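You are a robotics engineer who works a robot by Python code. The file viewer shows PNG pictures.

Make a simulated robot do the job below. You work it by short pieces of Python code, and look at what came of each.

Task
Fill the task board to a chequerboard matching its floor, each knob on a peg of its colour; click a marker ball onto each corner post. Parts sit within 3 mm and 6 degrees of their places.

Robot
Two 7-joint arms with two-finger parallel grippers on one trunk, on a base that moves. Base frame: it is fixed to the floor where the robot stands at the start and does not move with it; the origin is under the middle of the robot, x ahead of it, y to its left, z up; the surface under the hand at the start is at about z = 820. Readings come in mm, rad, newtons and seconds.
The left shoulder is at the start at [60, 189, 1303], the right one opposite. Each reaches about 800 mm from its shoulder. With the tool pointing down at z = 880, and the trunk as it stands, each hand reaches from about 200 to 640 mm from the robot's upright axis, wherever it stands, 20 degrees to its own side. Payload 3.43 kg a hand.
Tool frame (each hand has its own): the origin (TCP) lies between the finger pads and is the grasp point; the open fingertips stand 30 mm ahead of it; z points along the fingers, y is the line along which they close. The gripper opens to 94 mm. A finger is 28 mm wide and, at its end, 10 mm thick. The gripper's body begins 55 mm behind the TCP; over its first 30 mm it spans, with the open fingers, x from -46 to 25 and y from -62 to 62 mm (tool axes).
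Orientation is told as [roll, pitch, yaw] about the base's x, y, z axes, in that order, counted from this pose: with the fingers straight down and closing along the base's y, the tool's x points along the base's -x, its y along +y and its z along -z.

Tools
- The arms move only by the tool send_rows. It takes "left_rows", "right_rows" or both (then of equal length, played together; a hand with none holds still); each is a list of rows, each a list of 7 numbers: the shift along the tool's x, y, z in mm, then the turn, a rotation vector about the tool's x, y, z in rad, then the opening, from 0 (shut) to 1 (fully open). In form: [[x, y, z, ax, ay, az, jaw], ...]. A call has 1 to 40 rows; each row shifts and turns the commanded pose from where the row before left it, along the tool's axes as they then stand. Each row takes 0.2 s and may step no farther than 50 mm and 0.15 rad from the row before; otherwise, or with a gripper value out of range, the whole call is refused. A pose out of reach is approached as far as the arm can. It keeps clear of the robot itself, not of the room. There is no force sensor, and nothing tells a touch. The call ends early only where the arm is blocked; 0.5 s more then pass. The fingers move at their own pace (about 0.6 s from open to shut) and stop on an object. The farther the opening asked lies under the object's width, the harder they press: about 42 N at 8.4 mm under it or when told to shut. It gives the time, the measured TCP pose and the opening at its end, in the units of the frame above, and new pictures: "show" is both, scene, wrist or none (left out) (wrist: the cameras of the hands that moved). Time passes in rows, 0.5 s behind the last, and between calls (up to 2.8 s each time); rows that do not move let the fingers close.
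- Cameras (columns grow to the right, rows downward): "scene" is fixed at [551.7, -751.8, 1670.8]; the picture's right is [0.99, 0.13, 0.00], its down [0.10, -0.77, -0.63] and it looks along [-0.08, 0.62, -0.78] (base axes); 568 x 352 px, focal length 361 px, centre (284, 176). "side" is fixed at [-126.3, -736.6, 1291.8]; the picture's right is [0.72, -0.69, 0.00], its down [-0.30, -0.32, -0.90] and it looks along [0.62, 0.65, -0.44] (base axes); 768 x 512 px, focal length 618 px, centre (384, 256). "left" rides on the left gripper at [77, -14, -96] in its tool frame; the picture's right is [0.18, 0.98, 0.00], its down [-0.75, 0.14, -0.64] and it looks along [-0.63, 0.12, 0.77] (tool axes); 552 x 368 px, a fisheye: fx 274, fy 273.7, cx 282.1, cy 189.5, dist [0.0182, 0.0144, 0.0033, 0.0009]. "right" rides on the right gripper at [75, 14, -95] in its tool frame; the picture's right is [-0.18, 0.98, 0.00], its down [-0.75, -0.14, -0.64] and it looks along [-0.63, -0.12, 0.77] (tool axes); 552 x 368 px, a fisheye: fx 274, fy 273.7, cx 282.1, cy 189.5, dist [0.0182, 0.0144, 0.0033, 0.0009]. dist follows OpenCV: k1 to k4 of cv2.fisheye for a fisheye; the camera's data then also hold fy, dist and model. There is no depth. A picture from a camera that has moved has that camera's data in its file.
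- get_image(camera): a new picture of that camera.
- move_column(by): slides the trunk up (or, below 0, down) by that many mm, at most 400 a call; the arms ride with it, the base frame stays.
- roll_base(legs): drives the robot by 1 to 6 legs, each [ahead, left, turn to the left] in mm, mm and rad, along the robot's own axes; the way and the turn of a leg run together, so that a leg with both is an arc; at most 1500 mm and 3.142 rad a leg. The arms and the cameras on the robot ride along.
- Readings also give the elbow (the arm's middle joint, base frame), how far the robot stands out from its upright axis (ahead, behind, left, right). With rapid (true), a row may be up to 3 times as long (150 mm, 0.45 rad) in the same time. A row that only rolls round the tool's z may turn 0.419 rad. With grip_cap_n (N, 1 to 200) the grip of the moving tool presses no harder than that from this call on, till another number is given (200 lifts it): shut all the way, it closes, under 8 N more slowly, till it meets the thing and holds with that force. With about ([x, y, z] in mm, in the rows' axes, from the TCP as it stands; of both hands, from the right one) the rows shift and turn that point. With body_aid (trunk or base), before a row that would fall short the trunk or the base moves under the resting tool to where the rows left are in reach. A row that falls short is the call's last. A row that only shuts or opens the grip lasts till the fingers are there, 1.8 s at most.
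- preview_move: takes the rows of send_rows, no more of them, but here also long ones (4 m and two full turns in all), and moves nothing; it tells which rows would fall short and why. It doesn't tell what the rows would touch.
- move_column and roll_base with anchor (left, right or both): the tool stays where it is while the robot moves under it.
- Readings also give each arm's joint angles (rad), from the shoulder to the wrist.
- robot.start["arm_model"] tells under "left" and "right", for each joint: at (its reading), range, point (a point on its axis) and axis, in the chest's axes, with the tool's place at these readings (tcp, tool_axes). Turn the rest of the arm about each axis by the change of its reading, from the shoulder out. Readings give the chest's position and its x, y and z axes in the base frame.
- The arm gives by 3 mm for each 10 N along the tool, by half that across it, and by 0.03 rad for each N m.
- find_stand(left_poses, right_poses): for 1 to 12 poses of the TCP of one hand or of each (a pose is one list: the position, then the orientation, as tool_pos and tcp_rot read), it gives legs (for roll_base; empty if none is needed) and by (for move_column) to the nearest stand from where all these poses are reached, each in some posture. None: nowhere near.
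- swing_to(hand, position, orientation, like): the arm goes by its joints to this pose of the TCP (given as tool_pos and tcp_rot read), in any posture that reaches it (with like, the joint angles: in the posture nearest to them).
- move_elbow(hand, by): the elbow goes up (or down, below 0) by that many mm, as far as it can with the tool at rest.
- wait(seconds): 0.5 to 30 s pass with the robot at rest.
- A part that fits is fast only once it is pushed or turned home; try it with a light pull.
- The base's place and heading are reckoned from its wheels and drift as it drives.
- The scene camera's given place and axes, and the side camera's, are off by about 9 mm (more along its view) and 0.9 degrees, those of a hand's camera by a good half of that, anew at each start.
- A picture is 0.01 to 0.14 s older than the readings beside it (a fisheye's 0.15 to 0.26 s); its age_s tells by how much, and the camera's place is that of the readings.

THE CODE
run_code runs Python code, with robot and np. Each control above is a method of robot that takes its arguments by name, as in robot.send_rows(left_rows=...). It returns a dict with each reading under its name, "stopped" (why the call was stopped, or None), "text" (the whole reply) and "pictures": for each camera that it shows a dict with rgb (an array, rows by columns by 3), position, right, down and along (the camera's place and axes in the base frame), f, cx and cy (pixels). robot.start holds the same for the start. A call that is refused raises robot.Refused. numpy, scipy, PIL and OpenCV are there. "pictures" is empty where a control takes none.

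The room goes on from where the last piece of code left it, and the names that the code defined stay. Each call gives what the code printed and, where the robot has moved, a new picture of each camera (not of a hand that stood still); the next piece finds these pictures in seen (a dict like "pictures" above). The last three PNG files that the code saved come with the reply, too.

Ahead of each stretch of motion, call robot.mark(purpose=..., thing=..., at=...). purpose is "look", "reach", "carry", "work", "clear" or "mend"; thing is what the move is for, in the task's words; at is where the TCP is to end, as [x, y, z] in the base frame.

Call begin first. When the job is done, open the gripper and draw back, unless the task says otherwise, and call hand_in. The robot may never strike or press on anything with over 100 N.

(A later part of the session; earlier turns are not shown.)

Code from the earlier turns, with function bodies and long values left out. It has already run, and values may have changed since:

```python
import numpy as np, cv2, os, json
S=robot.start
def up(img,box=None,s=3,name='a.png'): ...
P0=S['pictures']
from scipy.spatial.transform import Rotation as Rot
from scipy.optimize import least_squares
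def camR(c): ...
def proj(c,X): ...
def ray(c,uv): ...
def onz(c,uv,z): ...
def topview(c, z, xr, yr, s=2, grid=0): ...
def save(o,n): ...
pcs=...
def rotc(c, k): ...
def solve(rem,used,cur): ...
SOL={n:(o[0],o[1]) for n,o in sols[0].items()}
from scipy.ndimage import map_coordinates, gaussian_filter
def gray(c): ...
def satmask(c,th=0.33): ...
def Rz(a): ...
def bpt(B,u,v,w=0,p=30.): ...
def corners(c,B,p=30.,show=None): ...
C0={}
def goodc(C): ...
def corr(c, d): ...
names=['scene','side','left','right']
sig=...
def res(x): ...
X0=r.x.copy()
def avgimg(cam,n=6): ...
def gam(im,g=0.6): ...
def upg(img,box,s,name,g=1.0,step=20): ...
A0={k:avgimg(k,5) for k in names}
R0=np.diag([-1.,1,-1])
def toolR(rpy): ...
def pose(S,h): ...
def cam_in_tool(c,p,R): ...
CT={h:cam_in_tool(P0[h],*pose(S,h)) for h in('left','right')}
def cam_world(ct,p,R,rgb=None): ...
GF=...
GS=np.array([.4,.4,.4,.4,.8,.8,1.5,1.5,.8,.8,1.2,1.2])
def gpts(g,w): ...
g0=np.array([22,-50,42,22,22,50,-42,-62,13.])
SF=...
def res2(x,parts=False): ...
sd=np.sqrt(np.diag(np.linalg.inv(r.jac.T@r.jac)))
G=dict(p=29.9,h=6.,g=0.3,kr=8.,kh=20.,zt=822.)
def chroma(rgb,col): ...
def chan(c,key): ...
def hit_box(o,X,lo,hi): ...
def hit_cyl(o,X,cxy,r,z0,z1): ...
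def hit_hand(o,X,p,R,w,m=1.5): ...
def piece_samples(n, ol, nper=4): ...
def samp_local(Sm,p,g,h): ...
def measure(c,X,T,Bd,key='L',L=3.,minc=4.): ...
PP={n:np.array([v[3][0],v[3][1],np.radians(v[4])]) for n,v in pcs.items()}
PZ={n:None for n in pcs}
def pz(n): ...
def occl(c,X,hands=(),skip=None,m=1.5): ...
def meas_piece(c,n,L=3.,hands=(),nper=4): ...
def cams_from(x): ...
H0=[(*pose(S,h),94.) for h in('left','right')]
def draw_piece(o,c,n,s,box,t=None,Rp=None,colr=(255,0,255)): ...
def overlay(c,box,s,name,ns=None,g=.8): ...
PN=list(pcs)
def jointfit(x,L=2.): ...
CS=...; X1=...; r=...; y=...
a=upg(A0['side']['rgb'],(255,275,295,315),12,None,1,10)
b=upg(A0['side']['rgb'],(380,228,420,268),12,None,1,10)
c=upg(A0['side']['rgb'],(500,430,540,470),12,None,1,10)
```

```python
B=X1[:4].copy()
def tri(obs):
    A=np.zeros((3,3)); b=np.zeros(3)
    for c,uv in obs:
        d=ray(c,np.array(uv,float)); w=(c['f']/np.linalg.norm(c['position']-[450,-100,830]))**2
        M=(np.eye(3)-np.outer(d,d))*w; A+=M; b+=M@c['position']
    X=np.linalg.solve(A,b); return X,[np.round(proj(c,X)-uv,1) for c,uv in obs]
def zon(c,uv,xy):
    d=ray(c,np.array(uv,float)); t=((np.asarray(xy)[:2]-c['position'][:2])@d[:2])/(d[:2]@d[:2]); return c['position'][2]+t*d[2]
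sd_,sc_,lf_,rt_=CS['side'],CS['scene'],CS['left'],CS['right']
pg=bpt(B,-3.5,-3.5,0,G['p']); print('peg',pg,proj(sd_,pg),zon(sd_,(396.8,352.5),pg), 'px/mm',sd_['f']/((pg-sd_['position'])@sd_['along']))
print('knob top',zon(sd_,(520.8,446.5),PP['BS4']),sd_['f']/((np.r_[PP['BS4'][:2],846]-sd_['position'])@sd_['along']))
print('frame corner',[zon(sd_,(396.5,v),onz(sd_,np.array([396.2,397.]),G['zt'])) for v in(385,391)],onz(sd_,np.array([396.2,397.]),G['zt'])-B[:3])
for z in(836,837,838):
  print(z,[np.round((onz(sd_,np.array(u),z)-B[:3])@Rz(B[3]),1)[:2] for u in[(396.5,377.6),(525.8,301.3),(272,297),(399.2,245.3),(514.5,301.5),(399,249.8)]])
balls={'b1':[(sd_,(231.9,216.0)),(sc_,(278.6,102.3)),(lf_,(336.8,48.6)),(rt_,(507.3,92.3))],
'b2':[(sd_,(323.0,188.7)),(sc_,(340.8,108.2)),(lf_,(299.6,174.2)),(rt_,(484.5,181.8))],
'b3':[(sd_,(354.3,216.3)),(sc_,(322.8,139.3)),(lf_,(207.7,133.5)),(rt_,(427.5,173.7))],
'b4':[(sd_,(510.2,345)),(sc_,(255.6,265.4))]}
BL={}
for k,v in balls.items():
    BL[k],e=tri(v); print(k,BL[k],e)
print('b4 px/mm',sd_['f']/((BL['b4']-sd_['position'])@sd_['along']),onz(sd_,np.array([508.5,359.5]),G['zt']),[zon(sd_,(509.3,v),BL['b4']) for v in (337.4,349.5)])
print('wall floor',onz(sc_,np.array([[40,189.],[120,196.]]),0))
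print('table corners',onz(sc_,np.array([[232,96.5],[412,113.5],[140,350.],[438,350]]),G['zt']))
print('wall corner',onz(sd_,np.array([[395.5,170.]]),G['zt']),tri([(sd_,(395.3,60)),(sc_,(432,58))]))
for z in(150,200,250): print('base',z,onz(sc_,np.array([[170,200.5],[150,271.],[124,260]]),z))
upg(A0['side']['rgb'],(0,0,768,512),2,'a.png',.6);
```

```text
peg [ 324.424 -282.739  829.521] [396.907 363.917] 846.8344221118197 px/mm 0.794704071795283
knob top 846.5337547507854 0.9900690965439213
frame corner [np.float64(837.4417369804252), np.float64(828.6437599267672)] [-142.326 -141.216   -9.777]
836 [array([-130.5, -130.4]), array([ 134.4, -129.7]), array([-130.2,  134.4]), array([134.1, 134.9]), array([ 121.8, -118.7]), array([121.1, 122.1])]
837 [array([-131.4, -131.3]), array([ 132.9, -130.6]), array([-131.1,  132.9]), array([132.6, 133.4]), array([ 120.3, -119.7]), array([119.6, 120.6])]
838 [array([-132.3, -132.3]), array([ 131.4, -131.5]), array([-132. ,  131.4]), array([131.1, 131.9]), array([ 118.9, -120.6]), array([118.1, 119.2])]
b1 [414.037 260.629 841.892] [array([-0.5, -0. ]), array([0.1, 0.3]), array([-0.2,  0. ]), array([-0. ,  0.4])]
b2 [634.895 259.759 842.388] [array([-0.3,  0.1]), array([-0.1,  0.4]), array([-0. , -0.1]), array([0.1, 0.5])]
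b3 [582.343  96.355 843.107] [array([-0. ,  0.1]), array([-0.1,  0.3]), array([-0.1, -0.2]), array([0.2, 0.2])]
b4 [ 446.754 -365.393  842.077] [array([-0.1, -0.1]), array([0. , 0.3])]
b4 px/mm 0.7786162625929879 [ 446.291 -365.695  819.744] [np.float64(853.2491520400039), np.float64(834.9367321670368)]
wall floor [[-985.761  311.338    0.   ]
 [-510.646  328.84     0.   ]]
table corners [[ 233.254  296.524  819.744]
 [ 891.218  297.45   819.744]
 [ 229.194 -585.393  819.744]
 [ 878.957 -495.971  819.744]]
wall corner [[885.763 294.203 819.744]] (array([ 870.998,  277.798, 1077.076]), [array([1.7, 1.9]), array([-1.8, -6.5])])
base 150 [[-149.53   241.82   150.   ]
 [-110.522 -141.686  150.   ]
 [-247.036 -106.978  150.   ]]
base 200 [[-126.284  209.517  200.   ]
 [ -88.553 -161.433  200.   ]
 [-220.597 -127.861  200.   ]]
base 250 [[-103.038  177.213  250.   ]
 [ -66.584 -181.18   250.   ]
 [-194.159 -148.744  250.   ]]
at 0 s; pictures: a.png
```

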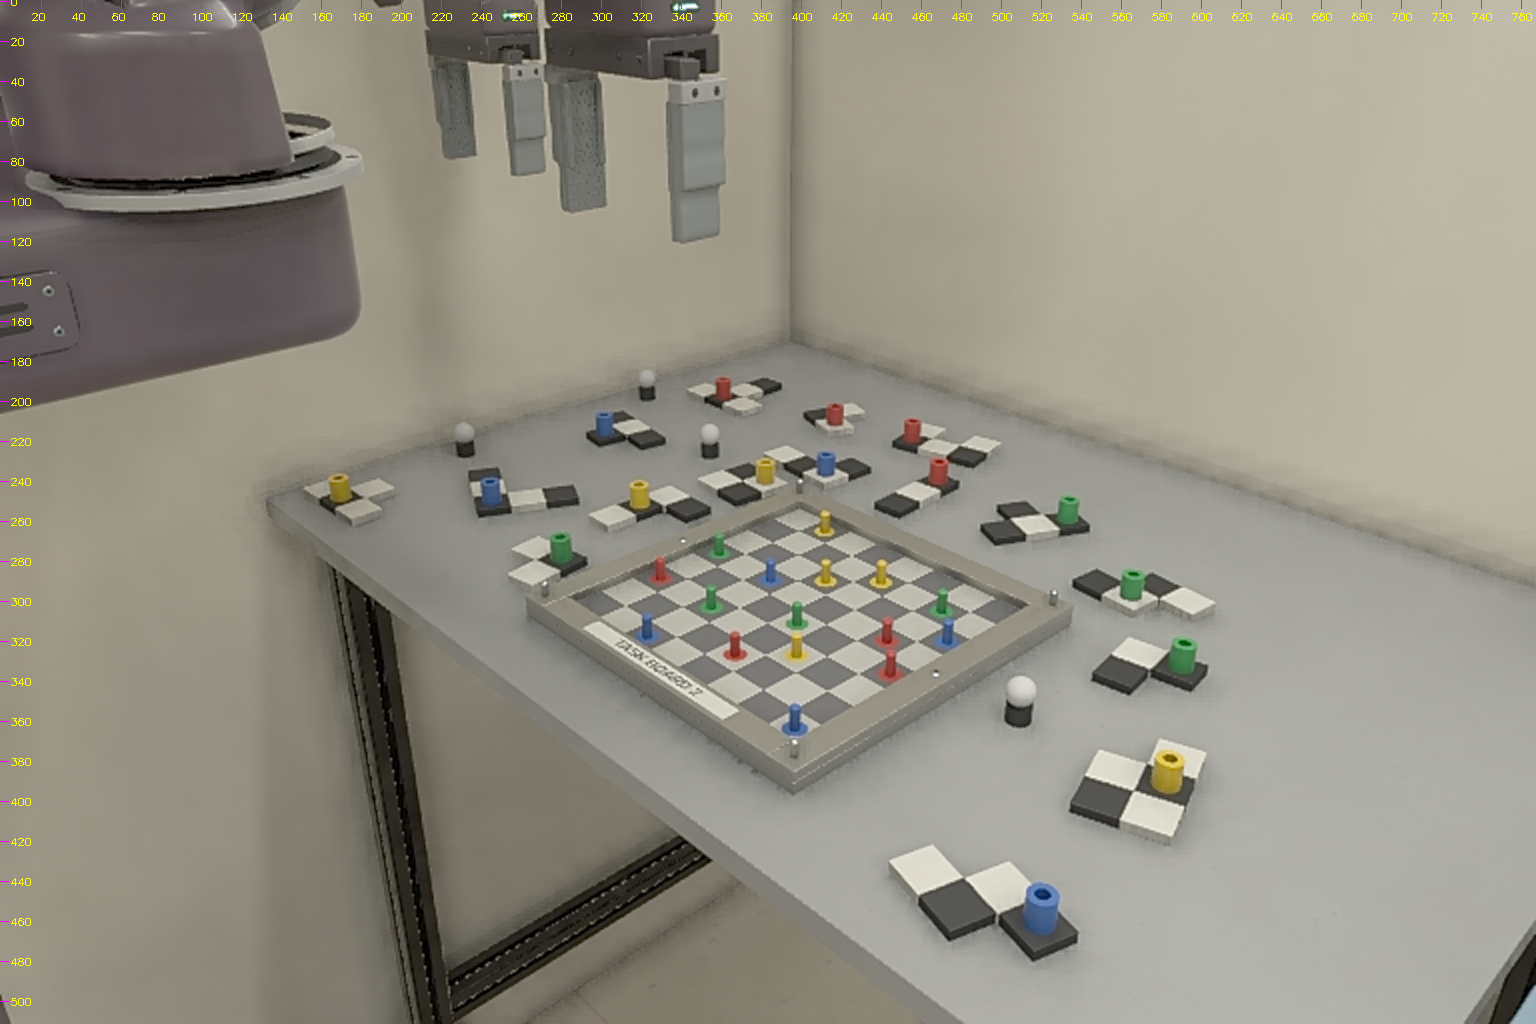

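```python
a=upg(A0['side']['rgb'],(260,420,400,512),5,None,.6,10)
b=upg(A0['side']['rgb'],(370,100,430,192),5,None,1,10)
c=upg(A0['side']['rgb'],(110,220,190,312),5,None,.8,10)
save(np.hstack([a,b,c]),'a.png')
a=upg(A0['scene']['rgb'],(390,0,470,130),6,None,.8,10)
b=upg(A0['scene']['rgb'],(0,130,140,260),6,None,.7,10)
save(np.hstack([a,b]),'b.png')
upg(A0['left']['rgb'],(280,0,552,250),4,'c.png',1,10)
print(robot.find_stand(right_poses=[[742,-20,860,0,0,0],[384,-73,870,0,0,0]]))
```

```text
{'stopped': None, 'text': 'legs: [[150.0, -75.0, 0.0], [0.0, 0.0, 0.524]]\nby: -100.0', 'legs': [[150.0, -75.0, 0.0], [0.0, 0.0, 0.524]], 'by': -100.0, 'pictures': {}}
at 0 s; pictures: scene, side, a.png, b.png, c.png
```

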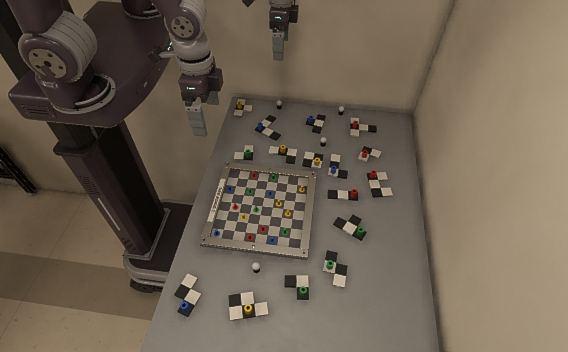

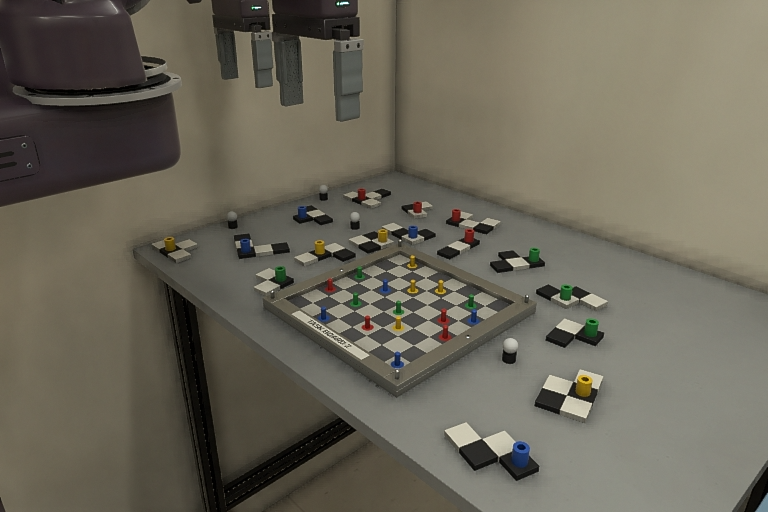

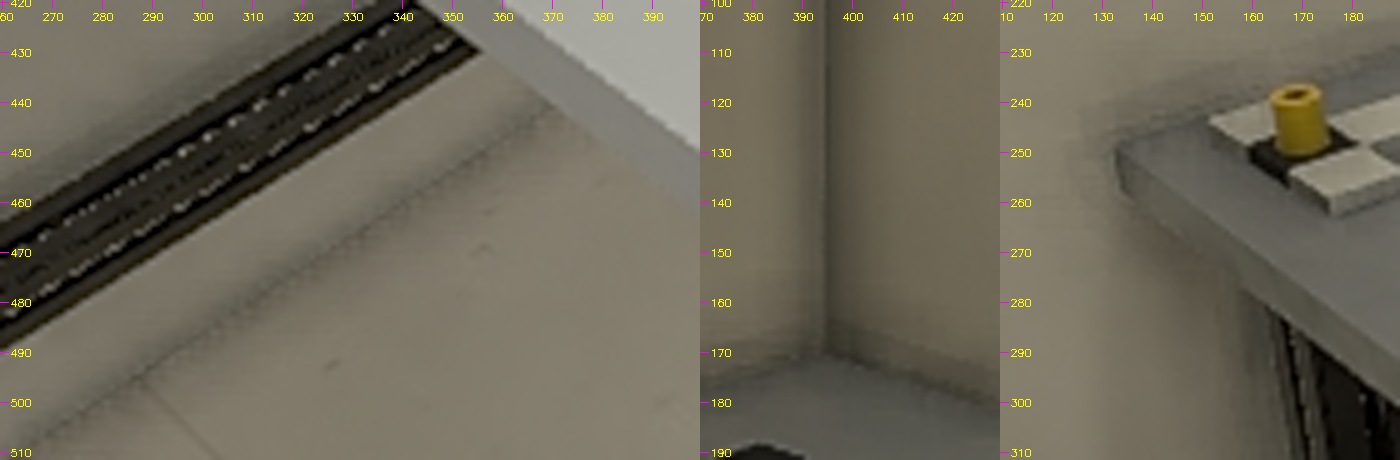

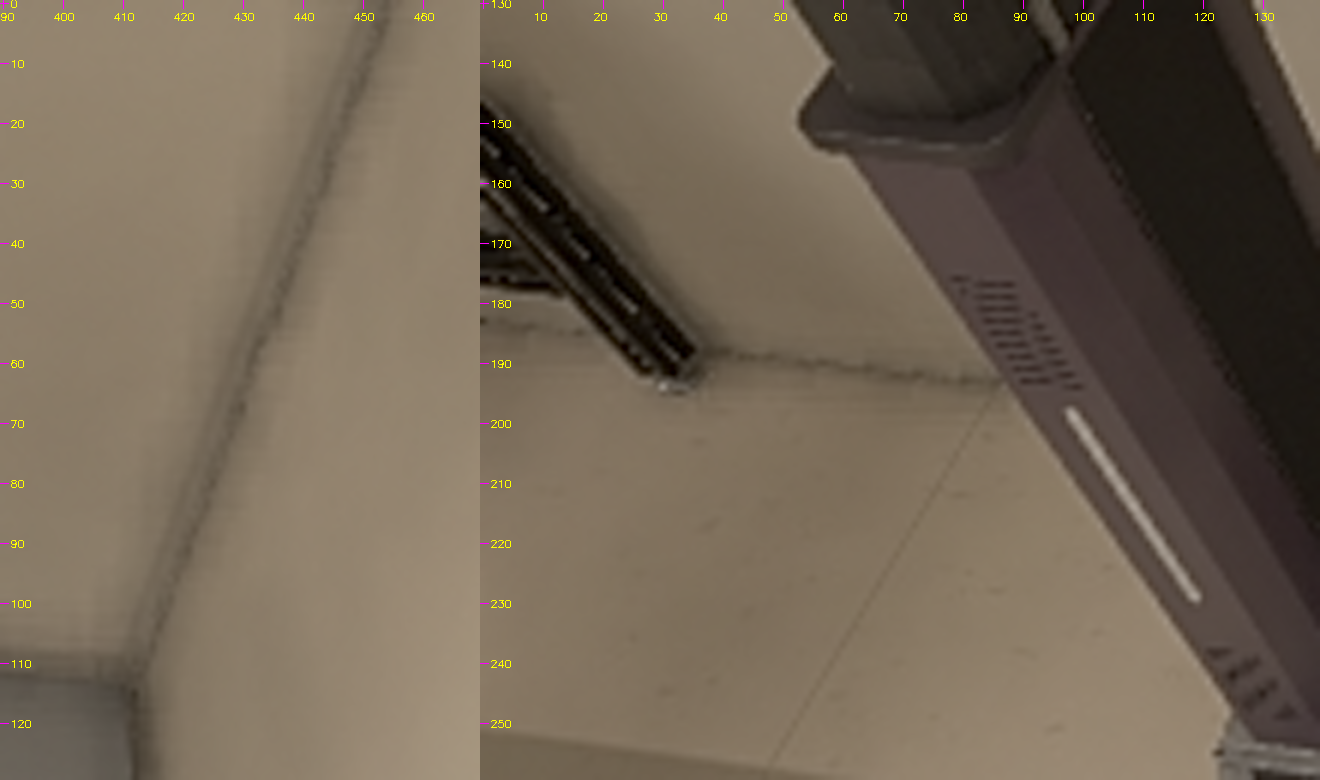

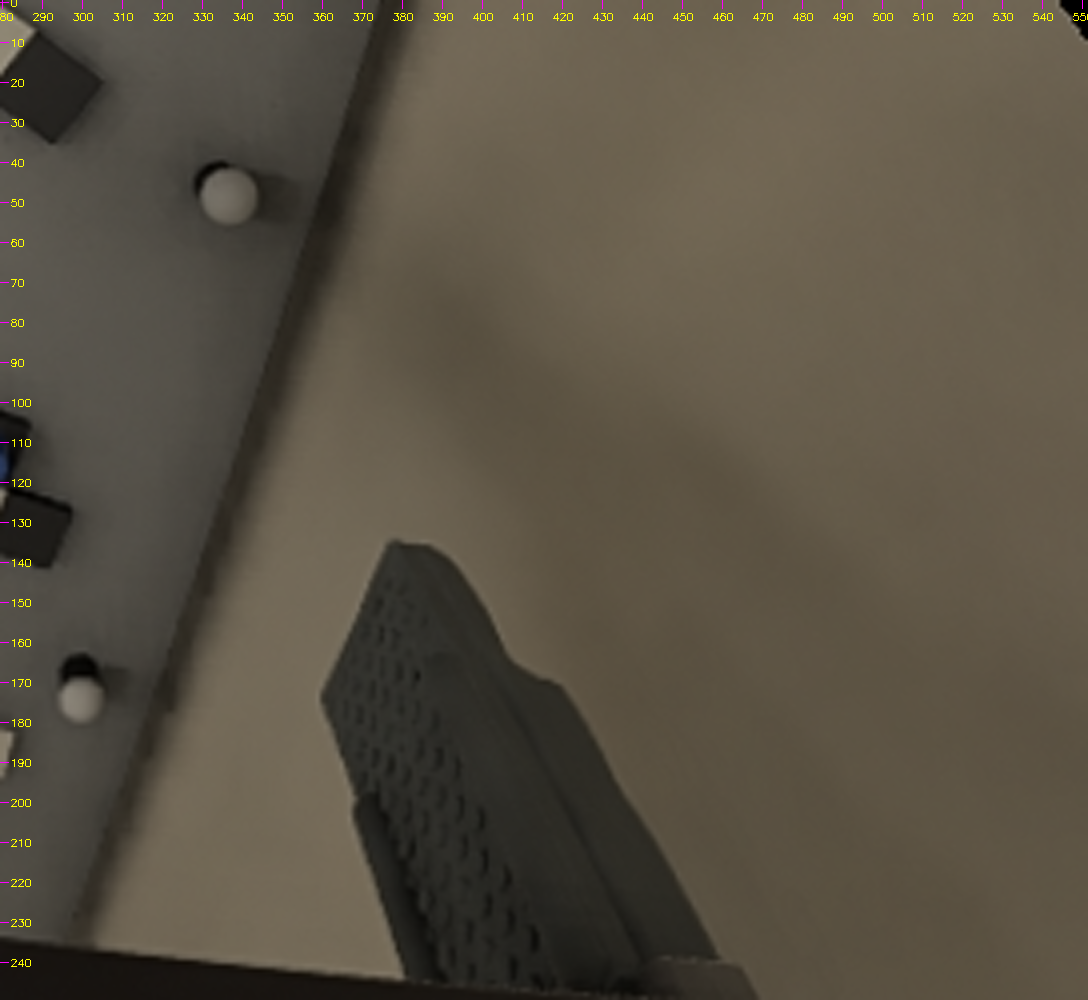

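```python
print(onz(sd_,np.array([[287,495.],[268,506.5],[356,450.],[330,467]]),0))
print(onz(sc_,np.array([[40,187.8],[84,193.],[5,183.3]]),0))
print(onz(lf_,np.array([[373,0.],[350,70.],[297.5,230]]),G['zt']))
AM=S['arm_model']
def fk(h,q,full=False):
    m=AM[h]; R=np.eye(3); t=np.zeros(3); pts=[];axs=[]
    for i in range(7):
        p=R@np.array(m['point'][i])+t; a=R@np.array(m['axis'][i]); a/=np.linalg.norm(a); pts.append(p); axs.append(a)
        Ri=Rot.from_rotvec(a*(q[i]-m['at'][i])).as_matrix(); R=Ri@R; t=Ri@(t-p)+p
    P=R@np.array(m['tcp'])+t; Rt=R@np.array(m['tool_axes']).T
    return (P,Rt,np.array(pts),np.array(axs)) if full else (P,Rt)
def rows_to(p0,R0_,wps,dmax=48.,amax=.14):
    # wps: list of (p,R,jaw[,n]); straight pieces
    rows=[]; p=np.array(p0,float); R=R0_
    for w in wps:
        p1,R1,j=np.array(w[0],float),w[1],w[2]
        rv=Rot.from_matrix(R.T@R1).as_rotvec()
        n=w[3] if len(w)>3 else max(1,int(np.ceil(max(np.linalg.norm(p1-p)/dmax,np.linalg.norm(rv)/amax))))
        dp=(p1-p)/n
        for i in range(n):
            rows.append([*(R.T@dp),*(rv/n),j]); R=R@Rot.from_rotvec(rv/n).as_matrix()
        p=p1
    return [[float(v) for v in r] for r in rows]
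def Rd(yaw): return Rz(np.radians(yaw))@R0
def pv(h,wps,St=None):
    St=St or S
    p,R=pose(St,h); r=robot.preview_move(**{h+'_rows':rows_to(p,R,wps,1e4,1.5)}); return r
for h,t in [('right',(351,10,860)),('right',(570,5,860)),('right',(569,-411,860)),('right',(622,-20,860)),('right',(297,-310,870)),('left',(275,235,860)),('left',(533,198,860))]:
    print(h,t,pv(h,[(t,Rd(0),.4)])['text'])
```

```text
[[509.16  309.9     0.   ]
 [450.96  312.478   0.   ]
 [751.59  309.292   0.   ]
 [655.138 309.406   0.   ]]
[[ -990.561   319.428     0.   ]
 [ -722.493   320.013     0.   ]
 [-1209.207   321.433     0.   ]]
[[332.658 297.018 819.744]
 [443.882 294.73  819.744]
 [802.865 297.16  819.744]]
right (351, 10, 860) every row is in reach
right (570, 5, 860) every row is in reach
right (569, -411, 860) right hand would fall short: row 1 (row 1: joint 6 at its end (1 is at the shoulder); short by 12.0 mm and 0.0 rad; the last pose is in reach with the trunk moved by -50.0 mm; with body_aid the robot looks for a place from which the rows are in reach)
right (622, -20, 860) right hand would fall short: row 1 (row 1: joint 6 at its end (1 is at the shoulder); short by 45.0 mm and 0.0 rad; no clear posture reaches the last pose from here; it does with the base 100.0 mm ahead and 0.0 to the left; with body_aid the robot looks for a place from which the rows are in reach)
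right (297, -310, 870) every row is in reach
left (275, 235, 860) every row is in reach
left (533, 198, 860) every row is in reach
at 0 s; pictures: scene, side
```

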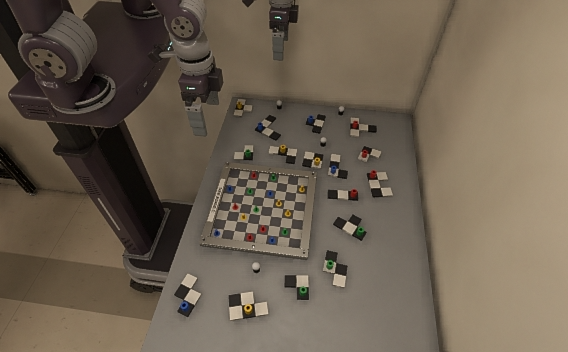

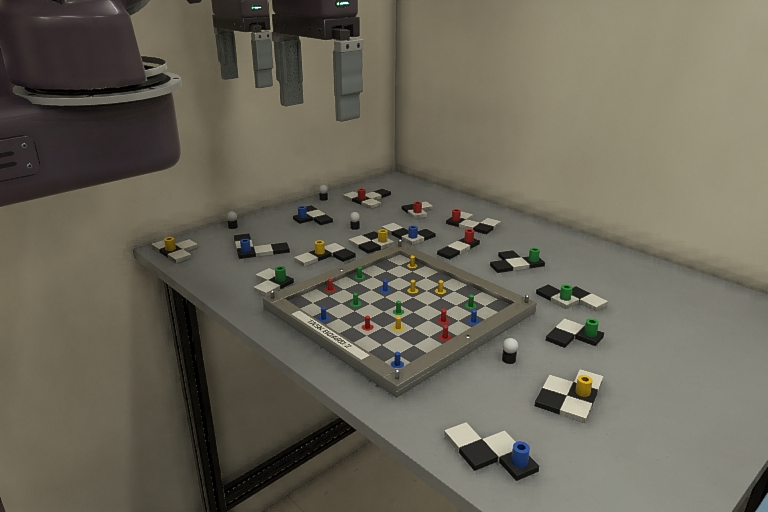

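```python
m=AM['left']
def planar(q2,q3,q4):
    P=np.array(m['point'])[:,[0,2]]; at=m['at']
    def r(v,a): return np.stack([v[0]*np.cos(a)+v[1]*np.sin(a),-v[0]*np.sin(a)+v[1]*np.cos(a)],-1)
    a2=q2-at[1]; a3=a2+q3-at[2]; a4=a3+q4-at[3]
    return r(P[2]-P[1],a2)+r(P[3]-P[2],a3)+r(P[5]-P[3],a4)
q2,q3,q4=np.meshgrid(np.linspace(-.29,2.68,150),np.linspace(-.43,1.63,100),np.linspace(.06,2.54,130),indexing='ij')
q6=np.pi-q2-q3-q4; okk=(q6<.93)&(q6>-1.98); W=planar(q2,q3,q4)[okk]
for dz in range(-320,120,30):
    s=np.abs(W[:,1]-dz)<2; print(dz,'TCP z at trunk 0:',1303+dz-205,W[s,0].max().round(), W[s&(W[:,0]>0),0].min().round())
def tgt(n):
    (r,c),k=SOL[n]; t=bpt(B,3.5-r,3.5-c,0,G['p']); dy=(np.degrees(B[3]+k*np.pi/2-PP[n][2])+180)%360-180
    return t,dy
for n in PN:
    t,dy=tgt(n); print(n,PP[n][:2].round(),t[:2].round(),round(dy),'R',np.hypot(*(PP[n][:2]-[60,-189])).round(),np.hypot(*(t[:2]-[60,-189])).round(),'L',np.hypot(*(PP[n][:2]-[60,189])).round(),np.hypot(*(t[:2]-[60,189])).round())
```

```text
-320 TCP z at trunk 0: 778 501.0 0.0
-290 TCP z at trunk 0: 808 519.0 0.0
-260 TCP z at trunk 0: 838 533.0 0.0
-230 TCP z at trunk 0: 868 544.0 0.0
-200 TCP z at trunk 0: 898 552.0 0.0
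-170 TCP z at trunk 0: 928 557.0 0.0
-140 TCP z at trunk 0: 958 558.0 0.0
-110 TCP z at trunk 0: 988 558.0 0.0
-80 TCP z at trunk 0: 1018 553.0 0.0
-50 TCP z at trunk 0: 1048 547.0 40.0
-20 TCP z at trunk 0: 1078 538.0 92.0
10 TCP z at trunk 0: 1108 525.0 122.0
40 TCP z at trunk 0: 1138 508.0 146.0
70 TCP z at trunk 0: 1168 486.0 160.0
100 TCP z at trunk 0: 1198 458.0 170.0
RT5 [686. 194.] [ 414. -283.] 89 R 734.0 366.0 L 626.0 590.0
RL3 [716.  59.] [ 355. -193.] 109 R 702.0 295.0 L 669.0 483.0
RU5 [742. -21.] [385. -74.] -101 R 702.0 345.0 L 713.0 418.0
RI3 [ 685. -101.] [ 444. -253.] -93 R 631.0 389.0 L 689.0 586.0
BL4 [622. -20.] [ 324. -283.] 4 R 587.0 281.0 L 600.0 541.0
BT4 [533. 198.] [ 325. -133.] 9 R 611.0 271.0 L 473.0 417.0
BV5 [367. 139.] [ 474. -283.] 25 R 449.0 425.0 L 311.0 628.0
BS4 [ 301. -485.] [ 445. -134.] 16 R 382.0 389.0 L 716.0 502.0
YO4 [570.   5.] [ 384. -223.] 95 R 546.0 326.0 L 542.0 525.0
YL4 [457.  45.] [ 474. -164.] 91 R 461.0 415.0 L 423.0 544.0
YT4 [275. 235.] [ 534. -104.] 178 R 475.0 482.0 L 220.0 558.0
YP5 [ 448. -471.] [ 504. -194.] -107 R 479.0 444.0 L 765.0 586.0
GL3a [351.  10.] [ 385. -133.] 172 R 352.0 329.0 L 342.0 458.0
GT4 [ 704. -226.] [445. -74.] -153 R 645.0 402.0 L 766.0 466.0
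GS4 [ 629. -334.] [ 414. -193.] 96 R 587.0 354.0 L 773.0 521.0
GL3b [ 569. -411.] [ 504. -254.] -97 R 555.0 449.0 L 786.0 627.0
at 0 s; pictures: none, as the robot has not moved
```

```python
HE={'left':corr(CT['left'],X1[17:23]),'right':corr(CT['right'],X1[23:29])}
for h in HE: print(h,HE[h]['position'])
ST={'last':S}
def Rt(yaw,tilt=0.): # tilt about the tool's y (deg); >0 points the fingers away from the camera's side
    return Rd(yaw)@Rot.from_rotvec([0,-np.radians(tilt),0]).as_matrix()
CMD={h:dict(p=pose(S,h)[0]+X1[38+6*i:41+6*i],R=Rd(0),yaw=0.,jaw=1.) for i,h in enumerate(('left','right'))}
def yaw_of(R,near=0.):
    y=np.degrees(np.arctan2(-R[0,1],R[1,1])); return y+360*np.round((near-y)/360)
def bez(a,b,c,n=30):
    t=np.linspace(0,1,n)[:,None]; return (1-t)**2*a+2*t*(1-t)*b+t*t*c
def plan(h,p1,R1,yaw1,zs0=None,zs1=None,ztop=None,via=(),vmax=44.,wmax=.14,acc=.45,vend=10.):
    # rises straight to zs0, arcs over ztop, comes straight down from zs1. returns poses, one for each row
    c=CMD[h]; p0=c['p']; p1=np.array(p1,float)
    zs0=p0[2] if zs0 is None else max(zs0,p0[2]); zs1=p1[2] if zs1 is None else max(zs1,p1[2])
    a=np.r_[p0[:2],zs0]; b=np.r_[p1[:2],zs1]
    if ztop is None: mid=np.linspace(a,b,120)
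    else:
        from scipy.interpolate import BSpline
        za=max(ztop,zs0); zb=max(ztop,zs1)
        ctrl=[a]+([np.r_[a[:2],za]] if za>zs0+1 else [])+[np.array(v,float) for v in via]+([np.r_[b[:2],zb]] if zb>zs1+1 else [])+[b]
        k=min(2,len(ctrl)-1); kn=np.r_[[0]*k,np.linspace(0,1,len(ctrl)-k+1),[1]*k]
        mid=BSpline(kn,np.array(ctrl),k)(np.linspace(0,1,200))
    P=np.r_[np.linspace(p0,a,30),mid,np.linspace(b,p1,30)]
    d=np.r_[0,np.cumsum(np.linalg.norm(np.diff(mid[:,:2],axis=0),axis=1)+1e-3*np.linalg.norm(np.diff(mid,axis=0),axis=1)+1e-9)]
    u=np.r_[np.zeros(30),d/d[-1],np.ones(30)]
    y0=c['yaw']; E0=Rd(y0).T@c['R']; E1=Rd(yaw1).T@R1; ev=Rot.from_matrix(E0.T@E1).as_rotvec()
    ang=np.hypot(np.radians(yaw1-y0),np.linalg.norm(ev))
    ds=np.maximum(np.linalg.norm(np.diff(P,axis=0),axis=1)/vmax,np.diff(u)*ang/wmax)+1e-9
    s=np.r_[0,np.cumsum(ds)]; L=s[-1]
    sg=np.linspace(0,L,2000); v=np.minimum(1,np.minimum(np.sqrt(2*acc*(sg+.01)),np.sqrt(2*acc*.6*(L-sg+.003))))
    tt=np.r_[0,np.cumsum(np.diff(sg)/(.5*(v[1:]+v[:-1])))]; n=max(1,int(np.ceil(tt[-1])))
    sr=np.interp(np.linspace(0,tt[-1],n+1)[1:],tt,sg)
    out=[]
    for x in sr:
        uu=np.interp(x,s,u)
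        out.append((np.array([np.interp(x,s,P[:,i]) for i in range(3)]),Rd(y0+uu*(yaw1-y0))@E0@Rot.from_rotvec(ev*uu).as_matrix()))
    out[-1]=(p1,R1); return out
def mkrows(h,poses,jaws):
    p,R=CMD[h]['p'],CMD[h]['R']; rows=[]
    if np.isscalar(jaws): jaws=[jaws]*len(poses)
    for (p1,R1),j in zip(poses,jaws):
        rows.append([float(v) for v in (*(R.T@(p1-p)),*Rot.from_matrix(R.T@R1).as_rotvec(),j)]); p,R=p1,R1
    return rows
LOG=[]
def send(h,poses,jaws,check=True,**kw):
    rows=mkrows(h,poses,jaws)
    assert len(rows)<=40,len(rows)
    if check:
        t=robot.preview_move(**{h+'_rows':rows})['text']
        if 'every row is in reach' not in t: raise RuntimeError(t)
    r=robot.send_rows(**{h+'_rows':rows},**kw); ST['last']=r
    c=CMD[h]
    for p,R in poses: c['yaw']=yaw_of(R,c['yaw'])
    c['p'],c['R']=poses[-1]; c['jaw']=rows[-1][6]
    pm,Rm=pose(r,h)
    print(f"[{h} {len(rows)} rows t={r['time_s']}] stopped={r['stopped']} meas-cmd",np.round(pm-c['p'],1),np.round(np.degrees(Rot.from_matrix(Rm@c['R'].T).as_rotvec()),2),'w',r[h+'_grip_width'],'chest z',r['chest position'][2])
    if r['stopped']: print(r['text']); raise RuntimeError('stopped')
    return r
JO=0.34
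ps=plan('right',np.r_[PP['BS4'][:2],895],Rt(-16),-16,zs1=915,ztop=1000)
for p,R in ps: print(p.round(1),round(yaw_of(R),1))
print(robot.preview_move(right_rows=mkrows('right',ps,JO))['text'])
```

```text
left [ 68.812 -15.187 -93.445]
right [  82.61    19.696 -103.617]
[ 310.7 -171.7 1154.9] -0.6
[ 309.8 -200.1 1140.5] -2.0
[ 308.7 -237.8 1120.8] -3.8
[ 307.5 -275.2 1100.4] -5.7
[ 306.4 -312.1 1079.2] -7.5
[ 305.3 -348.4 1057. ] -9.3
[ 304.2 -383.8 1033.4] -11.0
[ 303.2 -417.9 1007.9] -12.7
[ 302.2 -449.5  979.4] -14.3
[ 301.5 -474.4  948.1] -15.5
[ 301.1 -484.6  920.7] -16.0
[ 301.1 -485.   902.3] -16.0
[ 301.1 -485.   895. ] -16.0
every row is in reach
at 0 s; pictures: scene, side
```

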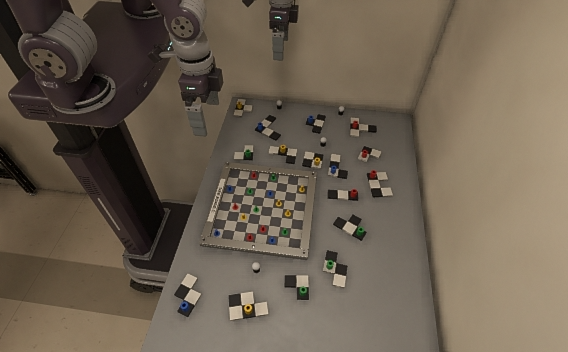

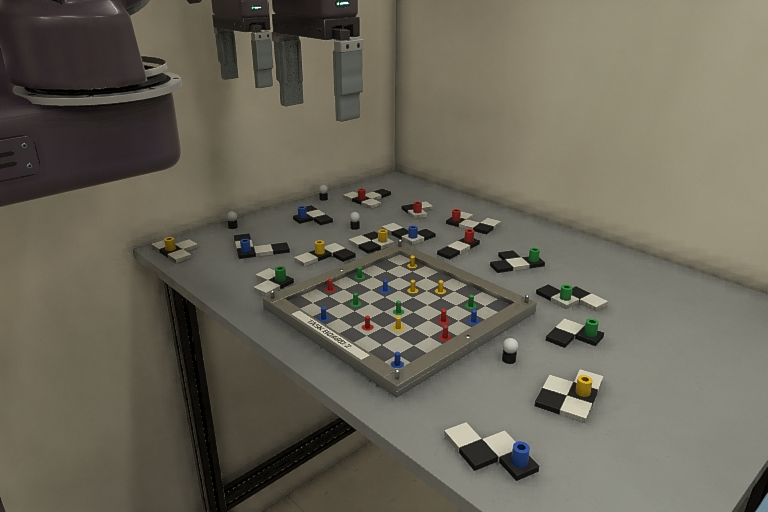

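```python
robot.mark(purpose='reach',thing='blue S-shaped piece (knob)',at=[float(PP['BS4'][0]),float(PP['BS4'][1]),860.])
r=send('right',ps,JO,show='wrist')
print(r['text'])
c1=r['pictures']['right']; c2=robot.get_image(camera='right'); print(c2['text']); c2=c2['pictures']['right']
print(np.std(c1['rgb'].astype(float)-c2['rgb']))
```

```text
[right 13 rows t=3.9] stopped=None meas-cmd [-1.   0.2 -0.5] [-0.17  0.23  0.13] w 32.1 chest z 1301.9
time_s: 3.9
left_tool_pos: [429.8, 186.9, 1132.2]
left_tcp_rot: [0.003, 0.002, 0.001]
left_grip_width: 93.8
left_joint angles: [-0.002, 0.393, 0.333, 1.838, 0.0, 0.579, 0.0]
left_elbow: [251.2, 188.0, 1546.3]
right_tool_pos: [300.1, -484.8, 894.5]
right_tcp_rot: [-0.004, 0.003, -0.277]
right_grip_width: 32.1
right_joint angles: [0.89, 1.035, 0.464, 1.464, -0.016, 0.176, -0.597]
right_elbow: [247.9, -423.1, 1358.6]
right joints allow a turn about the tool's z of: [3.491, -2.269]
trunk travel left (down, up): [-875.0, 115.0]
robot x, y, heading: [1.1, -4.8, 0.001]
stands out: [477.0, 230.0, 253.0, 538.0]
chest position: [1.2, -3.1, 1301.9]
chest axes: [[1.0, 0.0, -0.0015], [0.0, 1.0, 0.001], [0.0015, -0.001, 1.0]]
taken
1.2196229144183046
at 4 s; pictures: scene, right, side
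```

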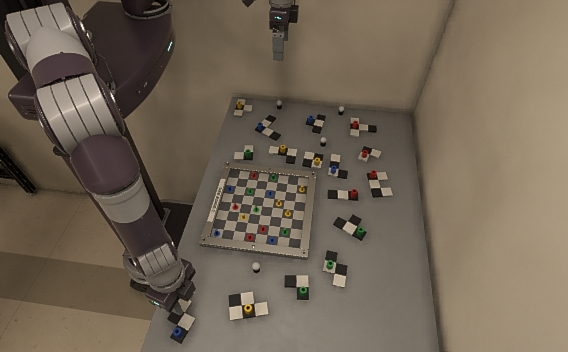

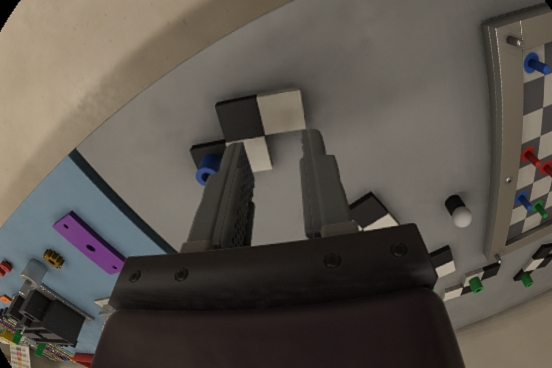

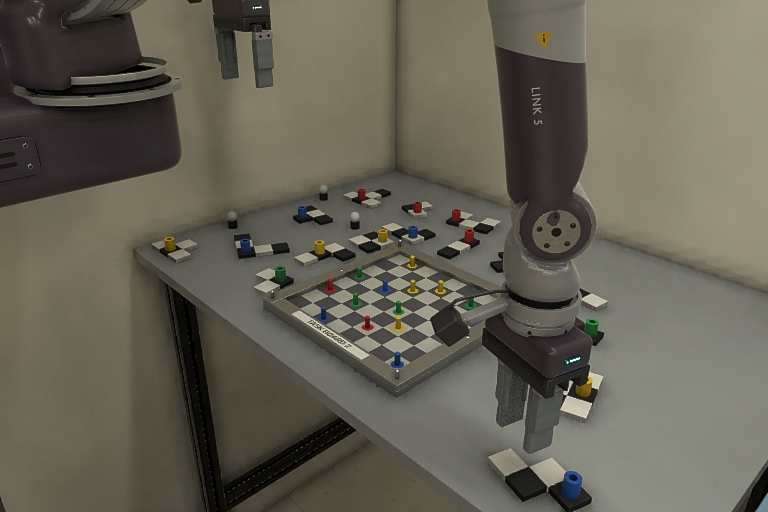

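```python
FIX={k:{a:b for a,b in CS[k].items() if a not in('rgb','_ch')} for k in('scene','side')}
def fixcam(k,n=2):
    c=dict(FIX[k]); c['rgb']=avgimg(k,n)['rgb']; return c
sd1,sc1=fixcam('side'),fixcam('scene')
print('knob top',tri([(sd1,(572.5,476.5)),(sc1,(177.3,332))]))
old=PP['BS4'].copy()
PP['BS4'][:2]=onz(sd1,np.array([572.5,476.5]),846.5)[:2]
def hands_now(): return [(CMD[h]['p'],CMD[h]['R'],ST['last'][h+'_grip_width']) for h in CMD]
def fit_fixed(n,cams,Ls=(4,3,2),hands=None):
    hands=hands_now() if hands is None else hands
    for L in Ls:
        M=[(c,meas_piece(c,n,L,hands,6)) for c in cams]
        f=lambda q:np.concatenate([((proj(c,samp_local(m[0],G['p'],G['g'],G['h'])@Rz(q[2]).T+np.r_[q[:2],pz(n)])-m[1])*m[2]).sum(1) for c,m in M if len(m[0])])
        rr=least_squares(f,PP[n],loss='soft_l1',f_scale=.3); PP[n]=rr.x
    return [len(m[0]) for c,m in M],np.median(abs(rr.fun)).round(2)
print(fit_fixed('BS4',[sd1,sc1],(6,4,3,2)),PP['BS4'],PP['BS4']-old)
for n in PN:
    q=PP[n].copy(); e=fit_fixed(n,[sc1],(2,)); print(n,(PP[n]-q).round(2),e); PP[n]=q
overlay(sd1,(400,260,700,512),4,'a.png',['BS4','YP5'])
c=cam_world(HE['right'],CMD['right']['p'],CMD['right']['R'],c2['rgb'])
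overlay(c,(0,0,552,368),2.6,'b.png',['BS4','YP5','GL3b','GS4']);
```

```text
knob top (array([ 305.266, -542.056,  844.922]), [array([0.5, 0.4]), array([ 0.1, -0.9])])
([64, 43], np.float64(0.08)) [ 303.562 -542.556   -0.297] [  2.426 -57.58   -0.008]
RT5 [ 0.07  0.42 -0.  ] ([88], np.float64(0.1))
RL3 [ 0.01 -0.42  0.01] ([55], np.float64(0.1))
RU5 [ 0.13  0.07 -0.  ] ([90], np.float64(0.14))
RI3 [0.01 0.   0.  ] ([55], np.float64(0.11))
BL4 [ 0.08 -0.23  0.  ] ([72], np.float64(0.1))
BT4 [ 0.12  0.07 -0.  ] ([72], np.float64(0.09))
BV5 [ 0.16  0.05 -0.01] ([86], np.float64(0.12))
BS4 [-0.03  0.13 -0.  ] ([43], np.float64(0.05))
YO4 [-0.03 -0.3  -0.  ] ([65], np.float64(0.09))
YL4 [-0.03 -0.09  0.  ] ([73], np.float64(0.08))
YT4 [-0.21  0.23  0.  ] ([68], np.float64(0.1))
YP5 [-0.07  0.09 -0.  ] ([85], np.float64(0.09))
GL3a [-0.1   0.63  0.02] ([55], np.float64(0.11))
GT4 [ 0.04 -0.    0.  ] ([73], np.float64(0.11))
GS4 [-0.02 -0.07  0.  ] ([72], np.float64(0.1))
GL3b [0.15 0.16 0.  ] ([55], np.float64(0.1))
at 4 s; pictures: a.png, b.png
```

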